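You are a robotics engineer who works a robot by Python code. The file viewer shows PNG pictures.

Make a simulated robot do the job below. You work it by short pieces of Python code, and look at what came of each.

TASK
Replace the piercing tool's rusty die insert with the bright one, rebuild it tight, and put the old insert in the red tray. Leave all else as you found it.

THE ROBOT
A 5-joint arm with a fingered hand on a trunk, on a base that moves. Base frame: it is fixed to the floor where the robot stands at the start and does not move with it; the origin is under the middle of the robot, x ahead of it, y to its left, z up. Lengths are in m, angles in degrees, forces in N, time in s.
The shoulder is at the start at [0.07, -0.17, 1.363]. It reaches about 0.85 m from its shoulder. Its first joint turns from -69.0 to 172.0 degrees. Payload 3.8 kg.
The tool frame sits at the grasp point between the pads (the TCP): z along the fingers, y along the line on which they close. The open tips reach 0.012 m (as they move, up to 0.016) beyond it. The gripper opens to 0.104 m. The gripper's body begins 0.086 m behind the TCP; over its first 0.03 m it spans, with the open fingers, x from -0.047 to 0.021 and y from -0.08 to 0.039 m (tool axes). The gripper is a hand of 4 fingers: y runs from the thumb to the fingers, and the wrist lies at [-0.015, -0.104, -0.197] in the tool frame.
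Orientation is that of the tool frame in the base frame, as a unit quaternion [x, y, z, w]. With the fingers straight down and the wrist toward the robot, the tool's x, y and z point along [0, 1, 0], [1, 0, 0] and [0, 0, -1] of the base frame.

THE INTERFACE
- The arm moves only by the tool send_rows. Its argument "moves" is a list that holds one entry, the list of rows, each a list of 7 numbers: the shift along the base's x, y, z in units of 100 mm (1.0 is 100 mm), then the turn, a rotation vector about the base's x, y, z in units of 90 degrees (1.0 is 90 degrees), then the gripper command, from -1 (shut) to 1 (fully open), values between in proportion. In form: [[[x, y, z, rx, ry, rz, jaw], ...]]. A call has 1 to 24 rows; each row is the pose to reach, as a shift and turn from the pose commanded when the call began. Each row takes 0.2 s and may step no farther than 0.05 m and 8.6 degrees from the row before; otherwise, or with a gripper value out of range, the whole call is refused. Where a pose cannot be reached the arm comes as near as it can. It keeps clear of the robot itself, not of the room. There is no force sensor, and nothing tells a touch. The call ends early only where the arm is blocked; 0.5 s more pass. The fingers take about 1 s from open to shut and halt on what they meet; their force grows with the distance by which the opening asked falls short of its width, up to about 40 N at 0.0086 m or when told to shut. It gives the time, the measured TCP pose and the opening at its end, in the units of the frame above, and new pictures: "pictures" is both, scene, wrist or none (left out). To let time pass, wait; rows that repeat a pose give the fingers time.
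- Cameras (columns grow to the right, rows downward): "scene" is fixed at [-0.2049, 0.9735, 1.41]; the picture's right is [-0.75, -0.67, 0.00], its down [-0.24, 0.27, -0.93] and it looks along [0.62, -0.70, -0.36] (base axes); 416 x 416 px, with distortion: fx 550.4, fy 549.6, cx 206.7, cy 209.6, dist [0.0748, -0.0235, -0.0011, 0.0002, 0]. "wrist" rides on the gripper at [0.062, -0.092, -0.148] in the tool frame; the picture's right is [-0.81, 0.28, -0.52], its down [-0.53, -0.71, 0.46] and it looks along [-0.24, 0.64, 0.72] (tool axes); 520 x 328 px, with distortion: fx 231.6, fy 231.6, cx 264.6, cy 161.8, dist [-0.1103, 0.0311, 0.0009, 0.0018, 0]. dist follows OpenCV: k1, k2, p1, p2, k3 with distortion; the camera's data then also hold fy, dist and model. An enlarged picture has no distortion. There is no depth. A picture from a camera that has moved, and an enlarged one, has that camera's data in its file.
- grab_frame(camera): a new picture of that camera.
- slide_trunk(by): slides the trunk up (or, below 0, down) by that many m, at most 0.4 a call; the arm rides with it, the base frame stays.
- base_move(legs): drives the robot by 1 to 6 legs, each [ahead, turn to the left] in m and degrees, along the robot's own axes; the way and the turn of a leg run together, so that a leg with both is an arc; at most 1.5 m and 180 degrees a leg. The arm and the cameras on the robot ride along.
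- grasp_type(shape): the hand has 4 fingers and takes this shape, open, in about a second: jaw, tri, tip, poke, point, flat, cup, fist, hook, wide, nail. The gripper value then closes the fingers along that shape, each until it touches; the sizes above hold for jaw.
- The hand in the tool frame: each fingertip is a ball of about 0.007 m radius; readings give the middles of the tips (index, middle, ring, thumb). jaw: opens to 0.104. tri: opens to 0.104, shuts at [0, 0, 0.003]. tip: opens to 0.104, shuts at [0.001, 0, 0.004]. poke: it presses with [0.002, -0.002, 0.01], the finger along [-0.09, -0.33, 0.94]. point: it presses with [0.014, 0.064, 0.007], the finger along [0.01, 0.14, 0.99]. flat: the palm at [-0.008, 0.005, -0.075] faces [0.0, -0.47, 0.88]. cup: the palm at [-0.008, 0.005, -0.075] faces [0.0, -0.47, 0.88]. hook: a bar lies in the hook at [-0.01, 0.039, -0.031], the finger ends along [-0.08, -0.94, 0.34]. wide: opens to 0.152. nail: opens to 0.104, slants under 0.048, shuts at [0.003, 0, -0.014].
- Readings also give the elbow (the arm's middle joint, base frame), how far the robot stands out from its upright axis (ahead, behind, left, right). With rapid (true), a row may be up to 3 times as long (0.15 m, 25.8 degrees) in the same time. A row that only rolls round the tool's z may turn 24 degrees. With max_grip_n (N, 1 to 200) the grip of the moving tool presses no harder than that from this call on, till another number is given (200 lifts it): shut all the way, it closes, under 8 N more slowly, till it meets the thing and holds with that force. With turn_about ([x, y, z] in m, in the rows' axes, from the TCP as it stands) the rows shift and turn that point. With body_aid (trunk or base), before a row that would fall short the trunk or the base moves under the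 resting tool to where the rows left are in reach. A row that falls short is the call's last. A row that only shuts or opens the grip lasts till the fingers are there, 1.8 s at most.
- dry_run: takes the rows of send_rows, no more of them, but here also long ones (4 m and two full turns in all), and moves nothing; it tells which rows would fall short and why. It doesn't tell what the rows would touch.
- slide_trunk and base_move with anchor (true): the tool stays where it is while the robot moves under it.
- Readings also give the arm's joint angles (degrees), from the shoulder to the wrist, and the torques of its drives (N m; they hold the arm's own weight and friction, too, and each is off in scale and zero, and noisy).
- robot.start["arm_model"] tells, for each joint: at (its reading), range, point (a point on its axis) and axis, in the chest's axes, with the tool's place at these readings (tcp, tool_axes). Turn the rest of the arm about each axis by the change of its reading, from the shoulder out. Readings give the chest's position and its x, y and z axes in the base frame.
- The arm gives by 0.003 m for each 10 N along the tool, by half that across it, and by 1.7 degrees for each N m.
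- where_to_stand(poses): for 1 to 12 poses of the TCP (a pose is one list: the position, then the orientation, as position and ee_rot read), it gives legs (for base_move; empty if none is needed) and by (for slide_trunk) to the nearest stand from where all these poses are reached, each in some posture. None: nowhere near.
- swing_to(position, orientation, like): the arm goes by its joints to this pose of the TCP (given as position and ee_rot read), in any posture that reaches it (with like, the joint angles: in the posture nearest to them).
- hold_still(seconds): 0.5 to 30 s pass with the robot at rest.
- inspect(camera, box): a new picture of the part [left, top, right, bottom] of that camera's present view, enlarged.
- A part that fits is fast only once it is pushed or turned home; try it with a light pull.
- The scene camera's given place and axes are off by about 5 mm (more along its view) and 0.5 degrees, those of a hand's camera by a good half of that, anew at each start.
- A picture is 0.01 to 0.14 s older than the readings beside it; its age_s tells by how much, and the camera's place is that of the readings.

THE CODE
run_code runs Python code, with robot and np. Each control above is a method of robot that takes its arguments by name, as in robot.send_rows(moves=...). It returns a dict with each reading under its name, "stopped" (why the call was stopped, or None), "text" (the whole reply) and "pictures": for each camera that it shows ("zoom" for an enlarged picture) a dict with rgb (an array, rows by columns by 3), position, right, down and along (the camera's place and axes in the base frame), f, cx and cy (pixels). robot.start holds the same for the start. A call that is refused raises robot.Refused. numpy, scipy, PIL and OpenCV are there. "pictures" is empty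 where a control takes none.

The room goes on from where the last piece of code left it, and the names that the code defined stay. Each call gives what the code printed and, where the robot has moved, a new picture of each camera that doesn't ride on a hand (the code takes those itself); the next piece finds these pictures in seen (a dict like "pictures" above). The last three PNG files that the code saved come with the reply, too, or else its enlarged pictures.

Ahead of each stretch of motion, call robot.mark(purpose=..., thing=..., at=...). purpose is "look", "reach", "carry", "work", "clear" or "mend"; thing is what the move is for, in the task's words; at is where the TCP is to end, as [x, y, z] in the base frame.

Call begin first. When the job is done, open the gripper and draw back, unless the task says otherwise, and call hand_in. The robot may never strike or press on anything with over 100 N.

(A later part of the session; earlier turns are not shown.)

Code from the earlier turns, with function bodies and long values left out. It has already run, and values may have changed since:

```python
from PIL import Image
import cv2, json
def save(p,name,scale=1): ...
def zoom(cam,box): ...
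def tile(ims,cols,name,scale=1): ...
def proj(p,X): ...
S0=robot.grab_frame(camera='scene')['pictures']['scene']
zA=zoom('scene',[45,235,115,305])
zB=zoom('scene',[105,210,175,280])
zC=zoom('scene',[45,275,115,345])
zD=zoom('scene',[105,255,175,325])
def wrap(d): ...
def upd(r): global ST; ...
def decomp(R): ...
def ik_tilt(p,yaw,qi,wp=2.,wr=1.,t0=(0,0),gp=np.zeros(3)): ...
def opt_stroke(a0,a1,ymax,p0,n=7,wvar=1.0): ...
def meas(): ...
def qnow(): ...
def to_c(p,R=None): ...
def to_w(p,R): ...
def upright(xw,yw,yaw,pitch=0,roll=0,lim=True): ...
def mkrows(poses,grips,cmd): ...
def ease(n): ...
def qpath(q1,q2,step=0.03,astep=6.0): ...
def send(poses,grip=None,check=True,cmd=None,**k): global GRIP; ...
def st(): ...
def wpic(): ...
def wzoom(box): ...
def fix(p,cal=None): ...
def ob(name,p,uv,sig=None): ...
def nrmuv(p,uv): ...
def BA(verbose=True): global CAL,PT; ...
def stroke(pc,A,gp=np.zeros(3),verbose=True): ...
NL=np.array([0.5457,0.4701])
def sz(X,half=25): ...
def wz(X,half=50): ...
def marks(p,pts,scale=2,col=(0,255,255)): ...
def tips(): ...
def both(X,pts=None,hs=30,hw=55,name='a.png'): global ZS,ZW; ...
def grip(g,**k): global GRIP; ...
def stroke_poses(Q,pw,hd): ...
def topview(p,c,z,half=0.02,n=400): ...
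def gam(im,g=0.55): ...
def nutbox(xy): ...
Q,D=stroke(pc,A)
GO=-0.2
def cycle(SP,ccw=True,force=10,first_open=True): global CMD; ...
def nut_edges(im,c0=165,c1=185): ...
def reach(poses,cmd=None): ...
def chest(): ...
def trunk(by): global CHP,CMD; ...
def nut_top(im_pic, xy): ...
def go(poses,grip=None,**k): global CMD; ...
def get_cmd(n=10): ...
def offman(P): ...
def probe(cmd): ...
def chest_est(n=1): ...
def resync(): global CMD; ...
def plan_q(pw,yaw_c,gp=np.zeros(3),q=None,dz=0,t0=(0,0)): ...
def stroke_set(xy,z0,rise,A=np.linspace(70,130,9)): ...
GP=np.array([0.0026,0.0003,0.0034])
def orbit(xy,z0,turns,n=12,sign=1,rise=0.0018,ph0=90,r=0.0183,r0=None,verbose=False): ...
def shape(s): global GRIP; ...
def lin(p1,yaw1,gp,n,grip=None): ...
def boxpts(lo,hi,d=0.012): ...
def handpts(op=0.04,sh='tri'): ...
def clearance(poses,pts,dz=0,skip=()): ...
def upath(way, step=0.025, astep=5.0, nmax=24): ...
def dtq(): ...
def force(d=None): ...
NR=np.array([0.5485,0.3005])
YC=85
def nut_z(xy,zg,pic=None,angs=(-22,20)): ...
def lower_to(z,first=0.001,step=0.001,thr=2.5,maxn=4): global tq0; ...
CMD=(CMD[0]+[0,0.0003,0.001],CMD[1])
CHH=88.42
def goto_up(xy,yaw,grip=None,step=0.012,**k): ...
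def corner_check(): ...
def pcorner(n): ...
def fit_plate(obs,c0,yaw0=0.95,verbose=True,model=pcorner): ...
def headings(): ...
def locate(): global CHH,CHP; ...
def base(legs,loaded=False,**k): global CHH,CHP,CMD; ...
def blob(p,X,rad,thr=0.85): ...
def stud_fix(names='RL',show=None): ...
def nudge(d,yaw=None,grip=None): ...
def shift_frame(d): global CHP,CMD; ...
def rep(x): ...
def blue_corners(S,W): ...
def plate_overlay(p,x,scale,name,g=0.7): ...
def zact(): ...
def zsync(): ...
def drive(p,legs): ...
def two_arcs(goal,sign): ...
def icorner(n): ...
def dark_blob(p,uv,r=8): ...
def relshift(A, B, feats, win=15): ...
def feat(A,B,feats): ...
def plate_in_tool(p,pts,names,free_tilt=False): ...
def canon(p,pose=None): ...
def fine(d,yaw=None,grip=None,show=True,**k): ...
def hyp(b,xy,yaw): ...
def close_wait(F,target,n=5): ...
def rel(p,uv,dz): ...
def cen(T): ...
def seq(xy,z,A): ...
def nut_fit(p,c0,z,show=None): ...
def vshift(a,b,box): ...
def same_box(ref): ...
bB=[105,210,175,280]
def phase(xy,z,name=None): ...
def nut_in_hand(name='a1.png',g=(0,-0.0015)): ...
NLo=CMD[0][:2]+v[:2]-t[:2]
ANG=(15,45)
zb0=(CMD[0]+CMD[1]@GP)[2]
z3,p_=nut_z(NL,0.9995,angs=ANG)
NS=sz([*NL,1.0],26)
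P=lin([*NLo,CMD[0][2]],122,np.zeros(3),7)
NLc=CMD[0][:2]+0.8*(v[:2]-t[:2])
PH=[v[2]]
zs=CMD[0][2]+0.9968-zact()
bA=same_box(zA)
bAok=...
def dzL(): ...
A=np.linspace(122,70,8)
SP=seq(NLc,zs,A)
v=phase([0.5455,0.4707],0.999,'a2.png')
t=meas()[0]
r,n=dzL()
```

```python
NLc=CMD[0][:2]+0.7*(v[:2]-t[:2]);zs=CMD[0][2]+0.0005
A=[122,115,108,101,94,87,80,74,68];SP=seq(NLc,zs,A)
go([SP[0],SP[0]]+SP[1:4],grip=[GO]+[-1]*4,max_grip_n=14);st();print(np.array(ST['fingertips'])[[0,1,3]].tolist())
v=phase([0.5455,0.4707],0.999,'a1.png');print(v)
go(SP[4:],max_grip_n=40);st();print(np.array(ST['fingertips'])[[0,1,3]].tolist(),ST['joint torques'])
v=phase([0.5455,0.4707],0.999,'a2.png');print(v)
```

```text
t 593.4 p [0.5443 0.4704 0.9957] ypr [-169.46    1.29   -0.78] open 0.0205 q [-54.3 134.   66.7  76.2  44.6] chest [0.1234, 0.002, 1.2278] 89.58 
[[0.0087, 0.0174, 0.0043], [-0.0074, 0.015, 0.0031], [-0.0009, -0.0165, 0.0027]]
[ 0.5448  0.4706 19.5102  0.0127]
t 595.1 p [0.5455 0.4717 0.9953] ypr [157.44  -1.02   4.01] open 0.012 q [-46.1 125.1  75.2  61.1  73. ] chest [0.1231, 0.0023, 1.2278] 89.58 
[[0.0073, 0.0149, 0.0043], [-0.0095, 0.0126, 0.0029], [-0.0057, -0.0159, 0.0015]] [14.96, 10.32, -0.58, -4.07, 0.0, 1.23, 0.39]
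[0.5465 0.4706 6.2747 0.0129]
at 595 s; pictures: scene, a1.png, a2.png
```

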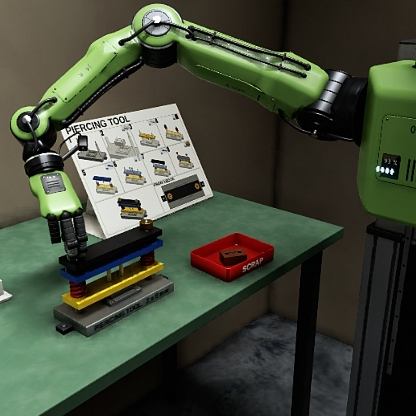

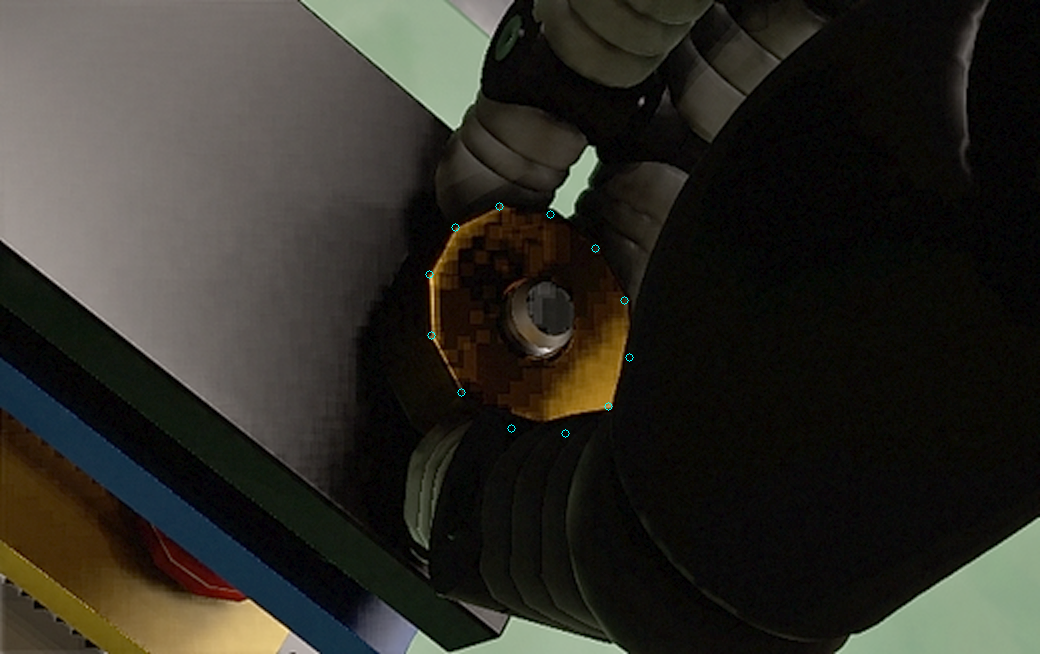

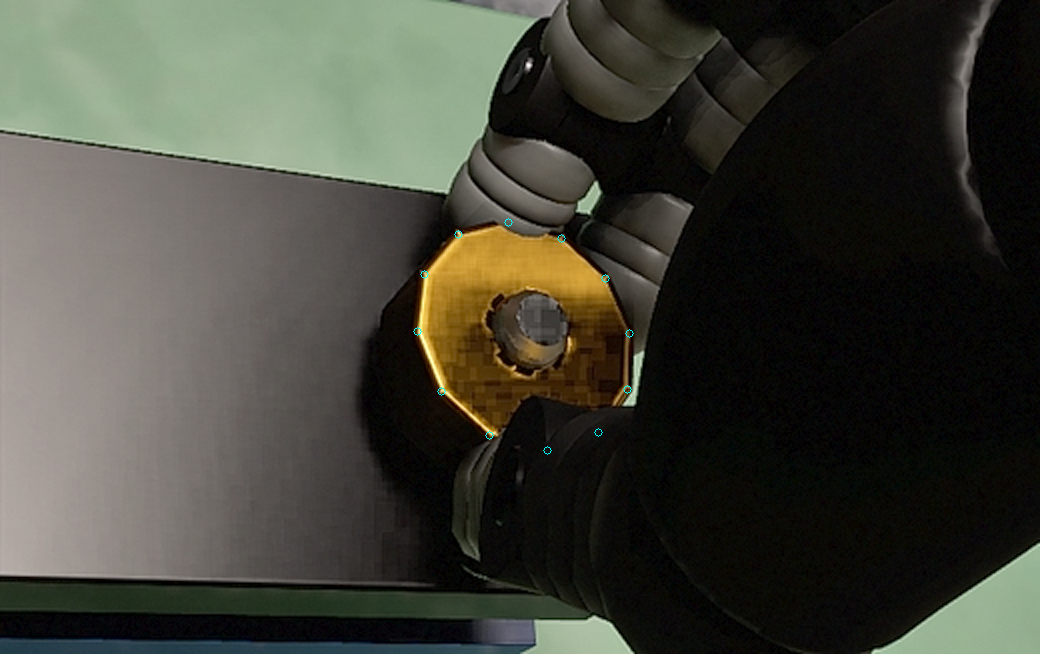

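```python
A=[116,109,102,95,88,82,77,72];SP=seq(NLc,zs,A);back=seq(NLc,zs,np.linspace(68,116,8))
go([CMD]+back[1:],grip=GO)
v=phase([0.5455,0.4707],0.999);t=meas()[0];print(v,v[:2]-t[:2],dzL()[0],zact());PH.append(v[2])
NLc=CMD[0][:2]+0.7*(v[:2]-t[:2]);SP=seq(NLc,zs,A)
go([SP[0],SP[0]],grip=[GO,-1],max_grip_n=40);print(ST['opening'])
go(SP[1:7]);st();print(np.array(ST['fingertips'])[[0,1,3]].tolist(),ST['joint torques'])
v=phase([0.5455,0.4707],0.999,'a2.png');print(v)
```

```text
[0.545  0.4708 7.6662 0.0128] [0.0004 0.0007] [(0.4, 0.129), (0.86, 0.016), (0.97, 0.032)] 0.9965165528255173
0.0156
t 601.8 p [0.5455 0.4734 0.9947] ypr [166.92  -0.19   1.16] open 0.0084 q [-47.7 127.   73.6  64.4  64.3] chest [0.1217, 0.0034, 1.2277] 89.58 
[[0.0107, 0.0152, 0.0048], [-0.0102, 0.0092, 0.0026], [-0.0088, -0.0106, 0.0017]] [14.21, 6.65, -0.11, -2.79, 0.02, 1.55, 0.44]
[ 0.5461  0.4711 18.4185  0.0128]
at 602 s; pictures: scene, a2.png
```

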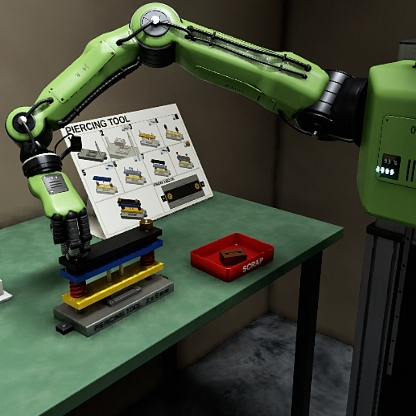

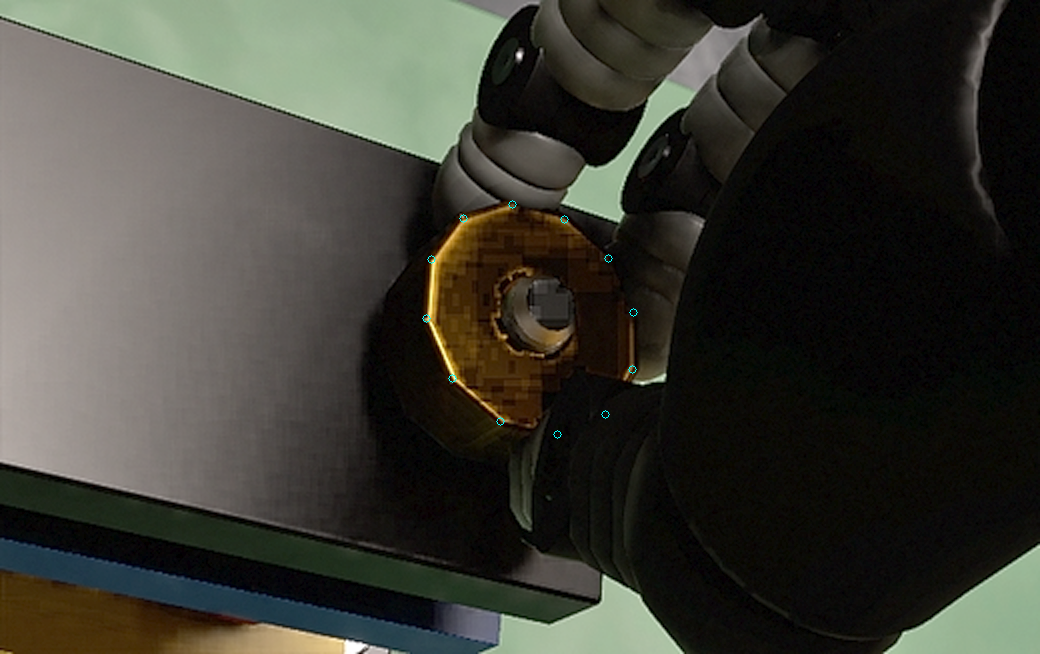

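```python
def tighten_once(xy0,z,A=(116,109,102,95,88,82,77),name=None):
    global NLc
    y0=wrap(decomp(CMD[1])[0]-CHH);back=seq(NLc,zs,np.linspace(y0,A[0],7))
    go([CMD]+back[1:],grip=GO)
    v0=phase(xy0,z);t=meas()[0];print('before',v0,v0[:2]-t[:2],dzL()[0],zact())
    NLc=CMD[0][:2]+0.7*(v0[:2]-t[:2]);SP=seq(NLc,zs,A)
    go([SP[0],SP[0]],grip=[GO,-1],max_grip_n=40);print(ST['opening'])
    go(SP[1:]);st();print(np.array(ST['fingertips'])[[0,1,3]].tolist(),ST['joint torques'])
    v1=phase(xy0,z,name);print('after',v1);return v0,v1
v0,v1=tighten_once([0.5455,0.4707],0.999,name='a2.png')
```

```text
before [ 0.5451  0.4718 20.0993  0.0128] [-0.0009  0.    ] [(0.56, 0.0), (0.87, -0.081), (0.91, -0.097)] 0.9966543299077656
0.0172
t 608.3 p [0.5463 0.4735 0.9937] ypr [166.51  -0.23   0.84] open 0.0128 q [-47.6 127.   73.8  63.9  64.5] chest [0.1232, 0.0041, 1.2281] 89.58 
[[0.0132, 0.0142, 0.003], [-0.0091, 0.0106, 0.0017], [-0.0066, -0.0122, 0.001]] [15.57, 8.32, -0.52, -1.57, -0.02, 2.37, 0.51]
after [ 0.5455  0.4707 19.4499  0.0129]
at 608 s; pictures: scene, a2.png
```

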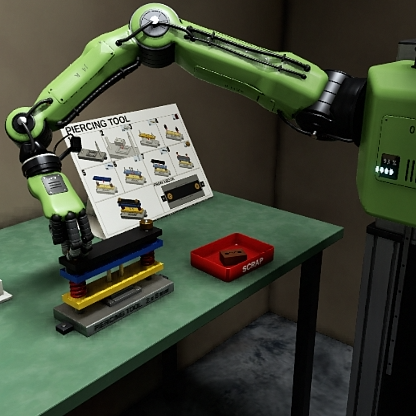

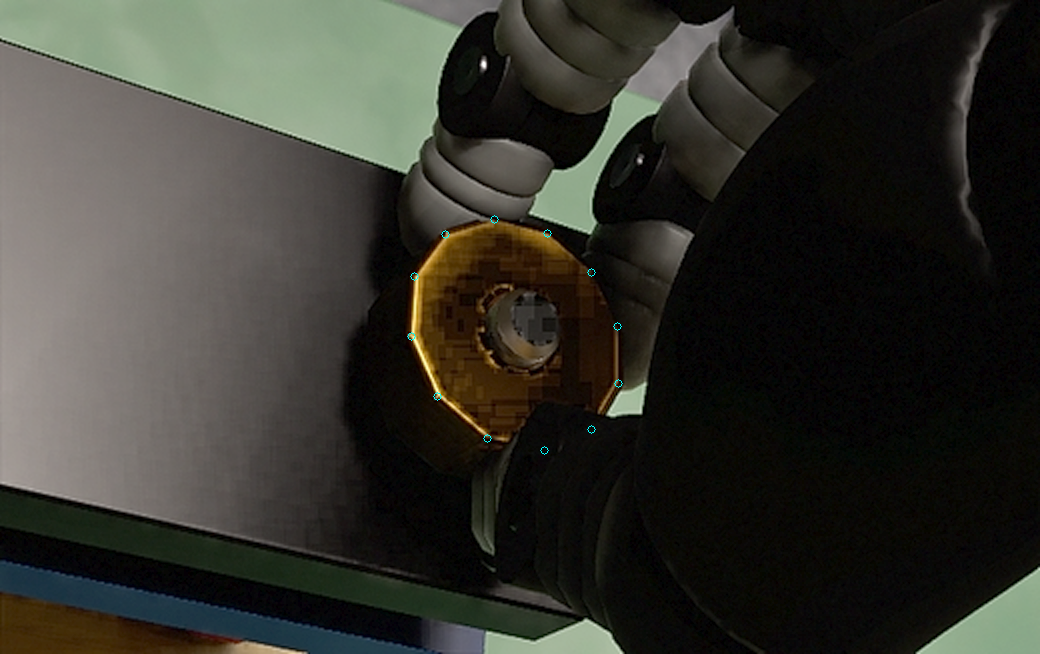

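```python
robot.mark(purpose='clear',thing='piercing tool',at=[0.45,0.44,1.15])
grip(-0.1);trunk(0.06);zsync()
v=phase([0.5455,0.4707],0.999);print('left nut phase',v)
trunk(0.13);zsync()
P=upath([(0.46,0.462,CHH+85)],step=0.03);print(np.array([p for p,R in P]))
assert min(p[2] for p,R in P)>1.1
go(P,grip=1.0);st()
nA=zoom('scene',bAok);nB=zoom('scene',bB);nC=zoom('scene',same_box(zC));nD=zoom('scene',same_box(zD))
tile([gam(p['rgb'],0.7) for p in (zA,zB,zD,nA,nB,nD)],3,'a1.png')
print(dzL()[0],nut_z(NL,0.999)[0],nut_z(NL,0.999,pic=zA)[0],nut_z(NR,0.9985)[0],nut_z(NR,0.9985,pic=zB)[0])
F=robot.grab_frame(camera='scene')['pictures']['scene']
tile([gam(marks(S0,None,1.6),0.7),gam(marks(F,None,1.6),0.7)],2,'a2.png')
FW=wpic();save(FW,'a3.png',2)
```

```text
left nut phase [ 0.5456  0.4717 18.6172  0.0129]
[[0.5287 0.4696 1.1707]
 [0.502  0.4666 1.1698]
 [0.4761 0.4638 1.1765]
 [0.46   0.462  1.1854]]
t 615.1 p [0.4577 0.4593 1.1843] ypr [174.65   0.09   0.24] open 0.1031 q [-43.2 132.6  91.2  53.1  63.7] chest [0.123, 0.0014, 1.4168] 89.58 
[(0.96, 0.0), (0.91, 0.016), (0.92, -0.097)] 0.999 0.999 0.9984 0.9985
at 615 s; pictures: scene, a1.png, a2.png, a3.png
```

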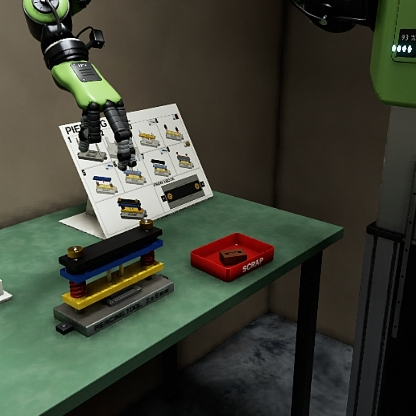

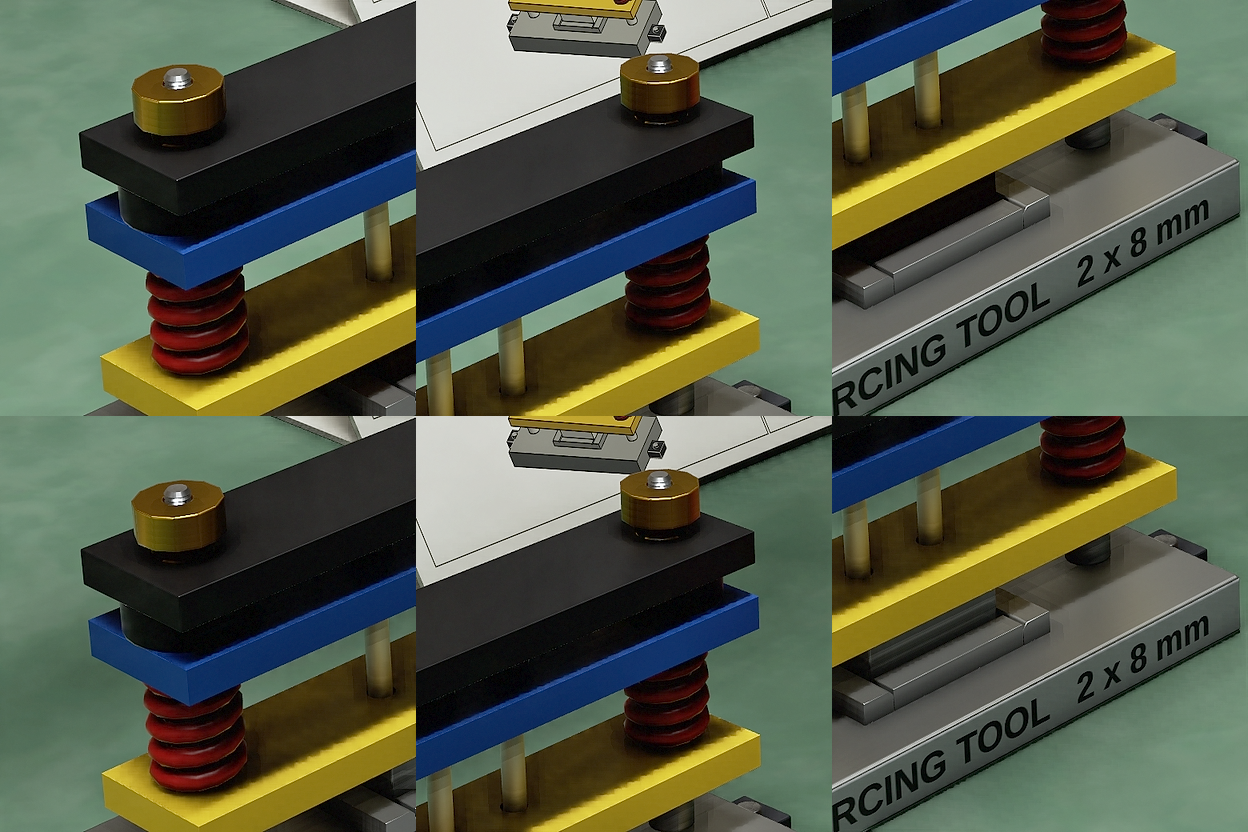

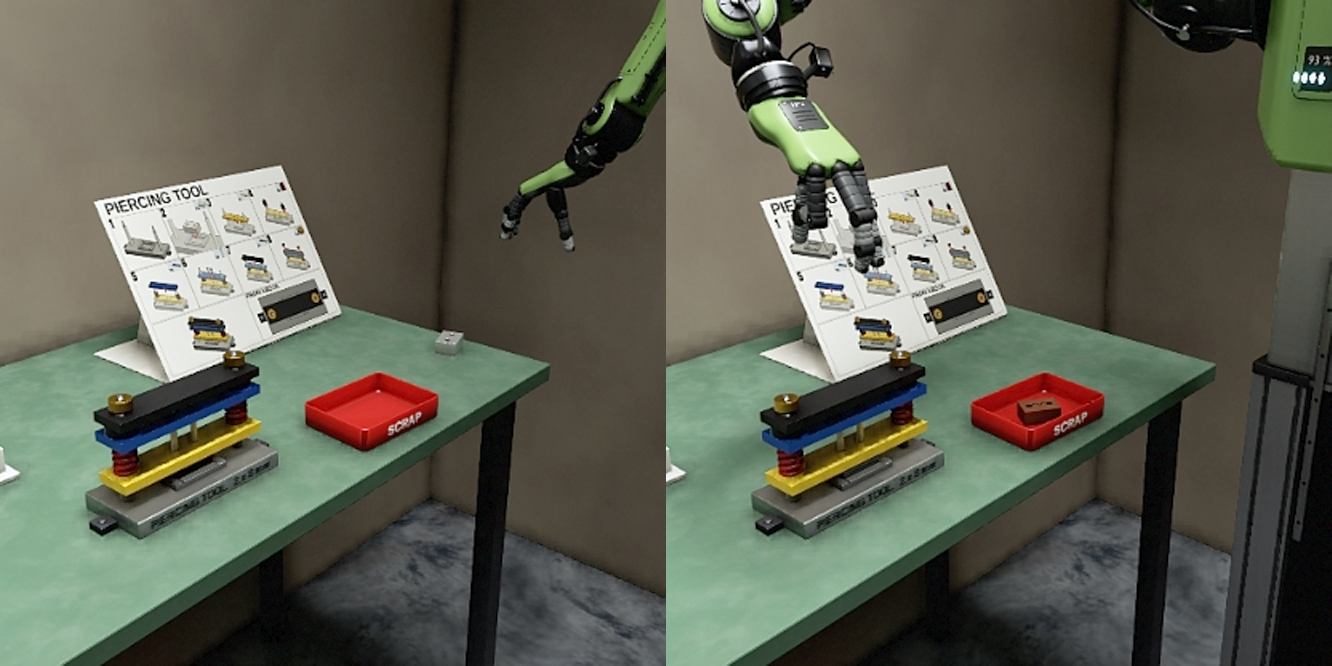

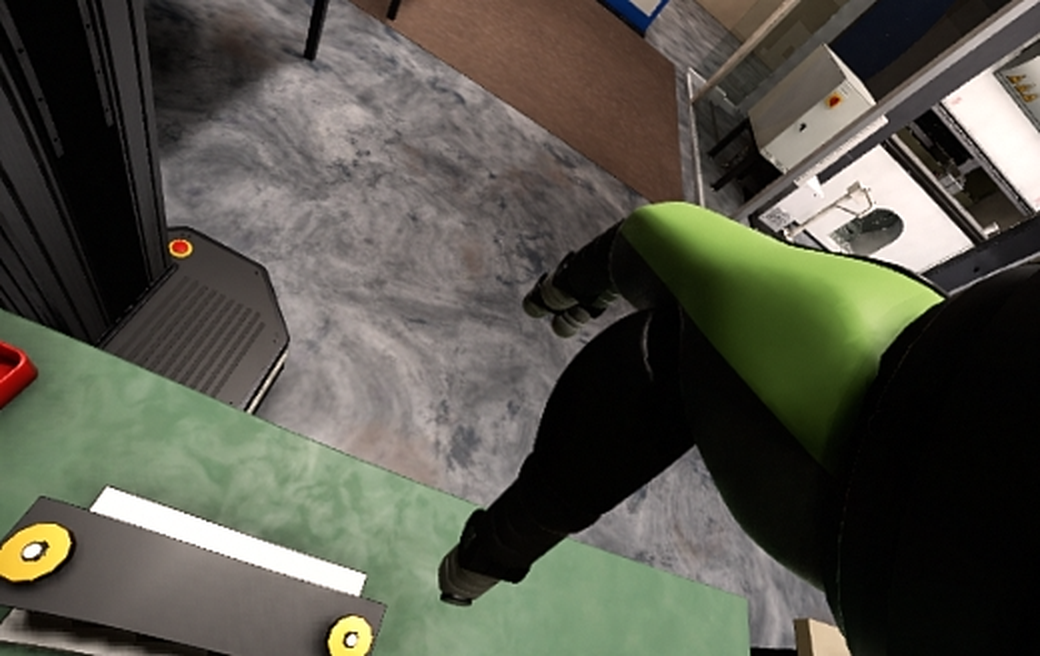

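Request:
hand_in()

```text
Handed in.
```

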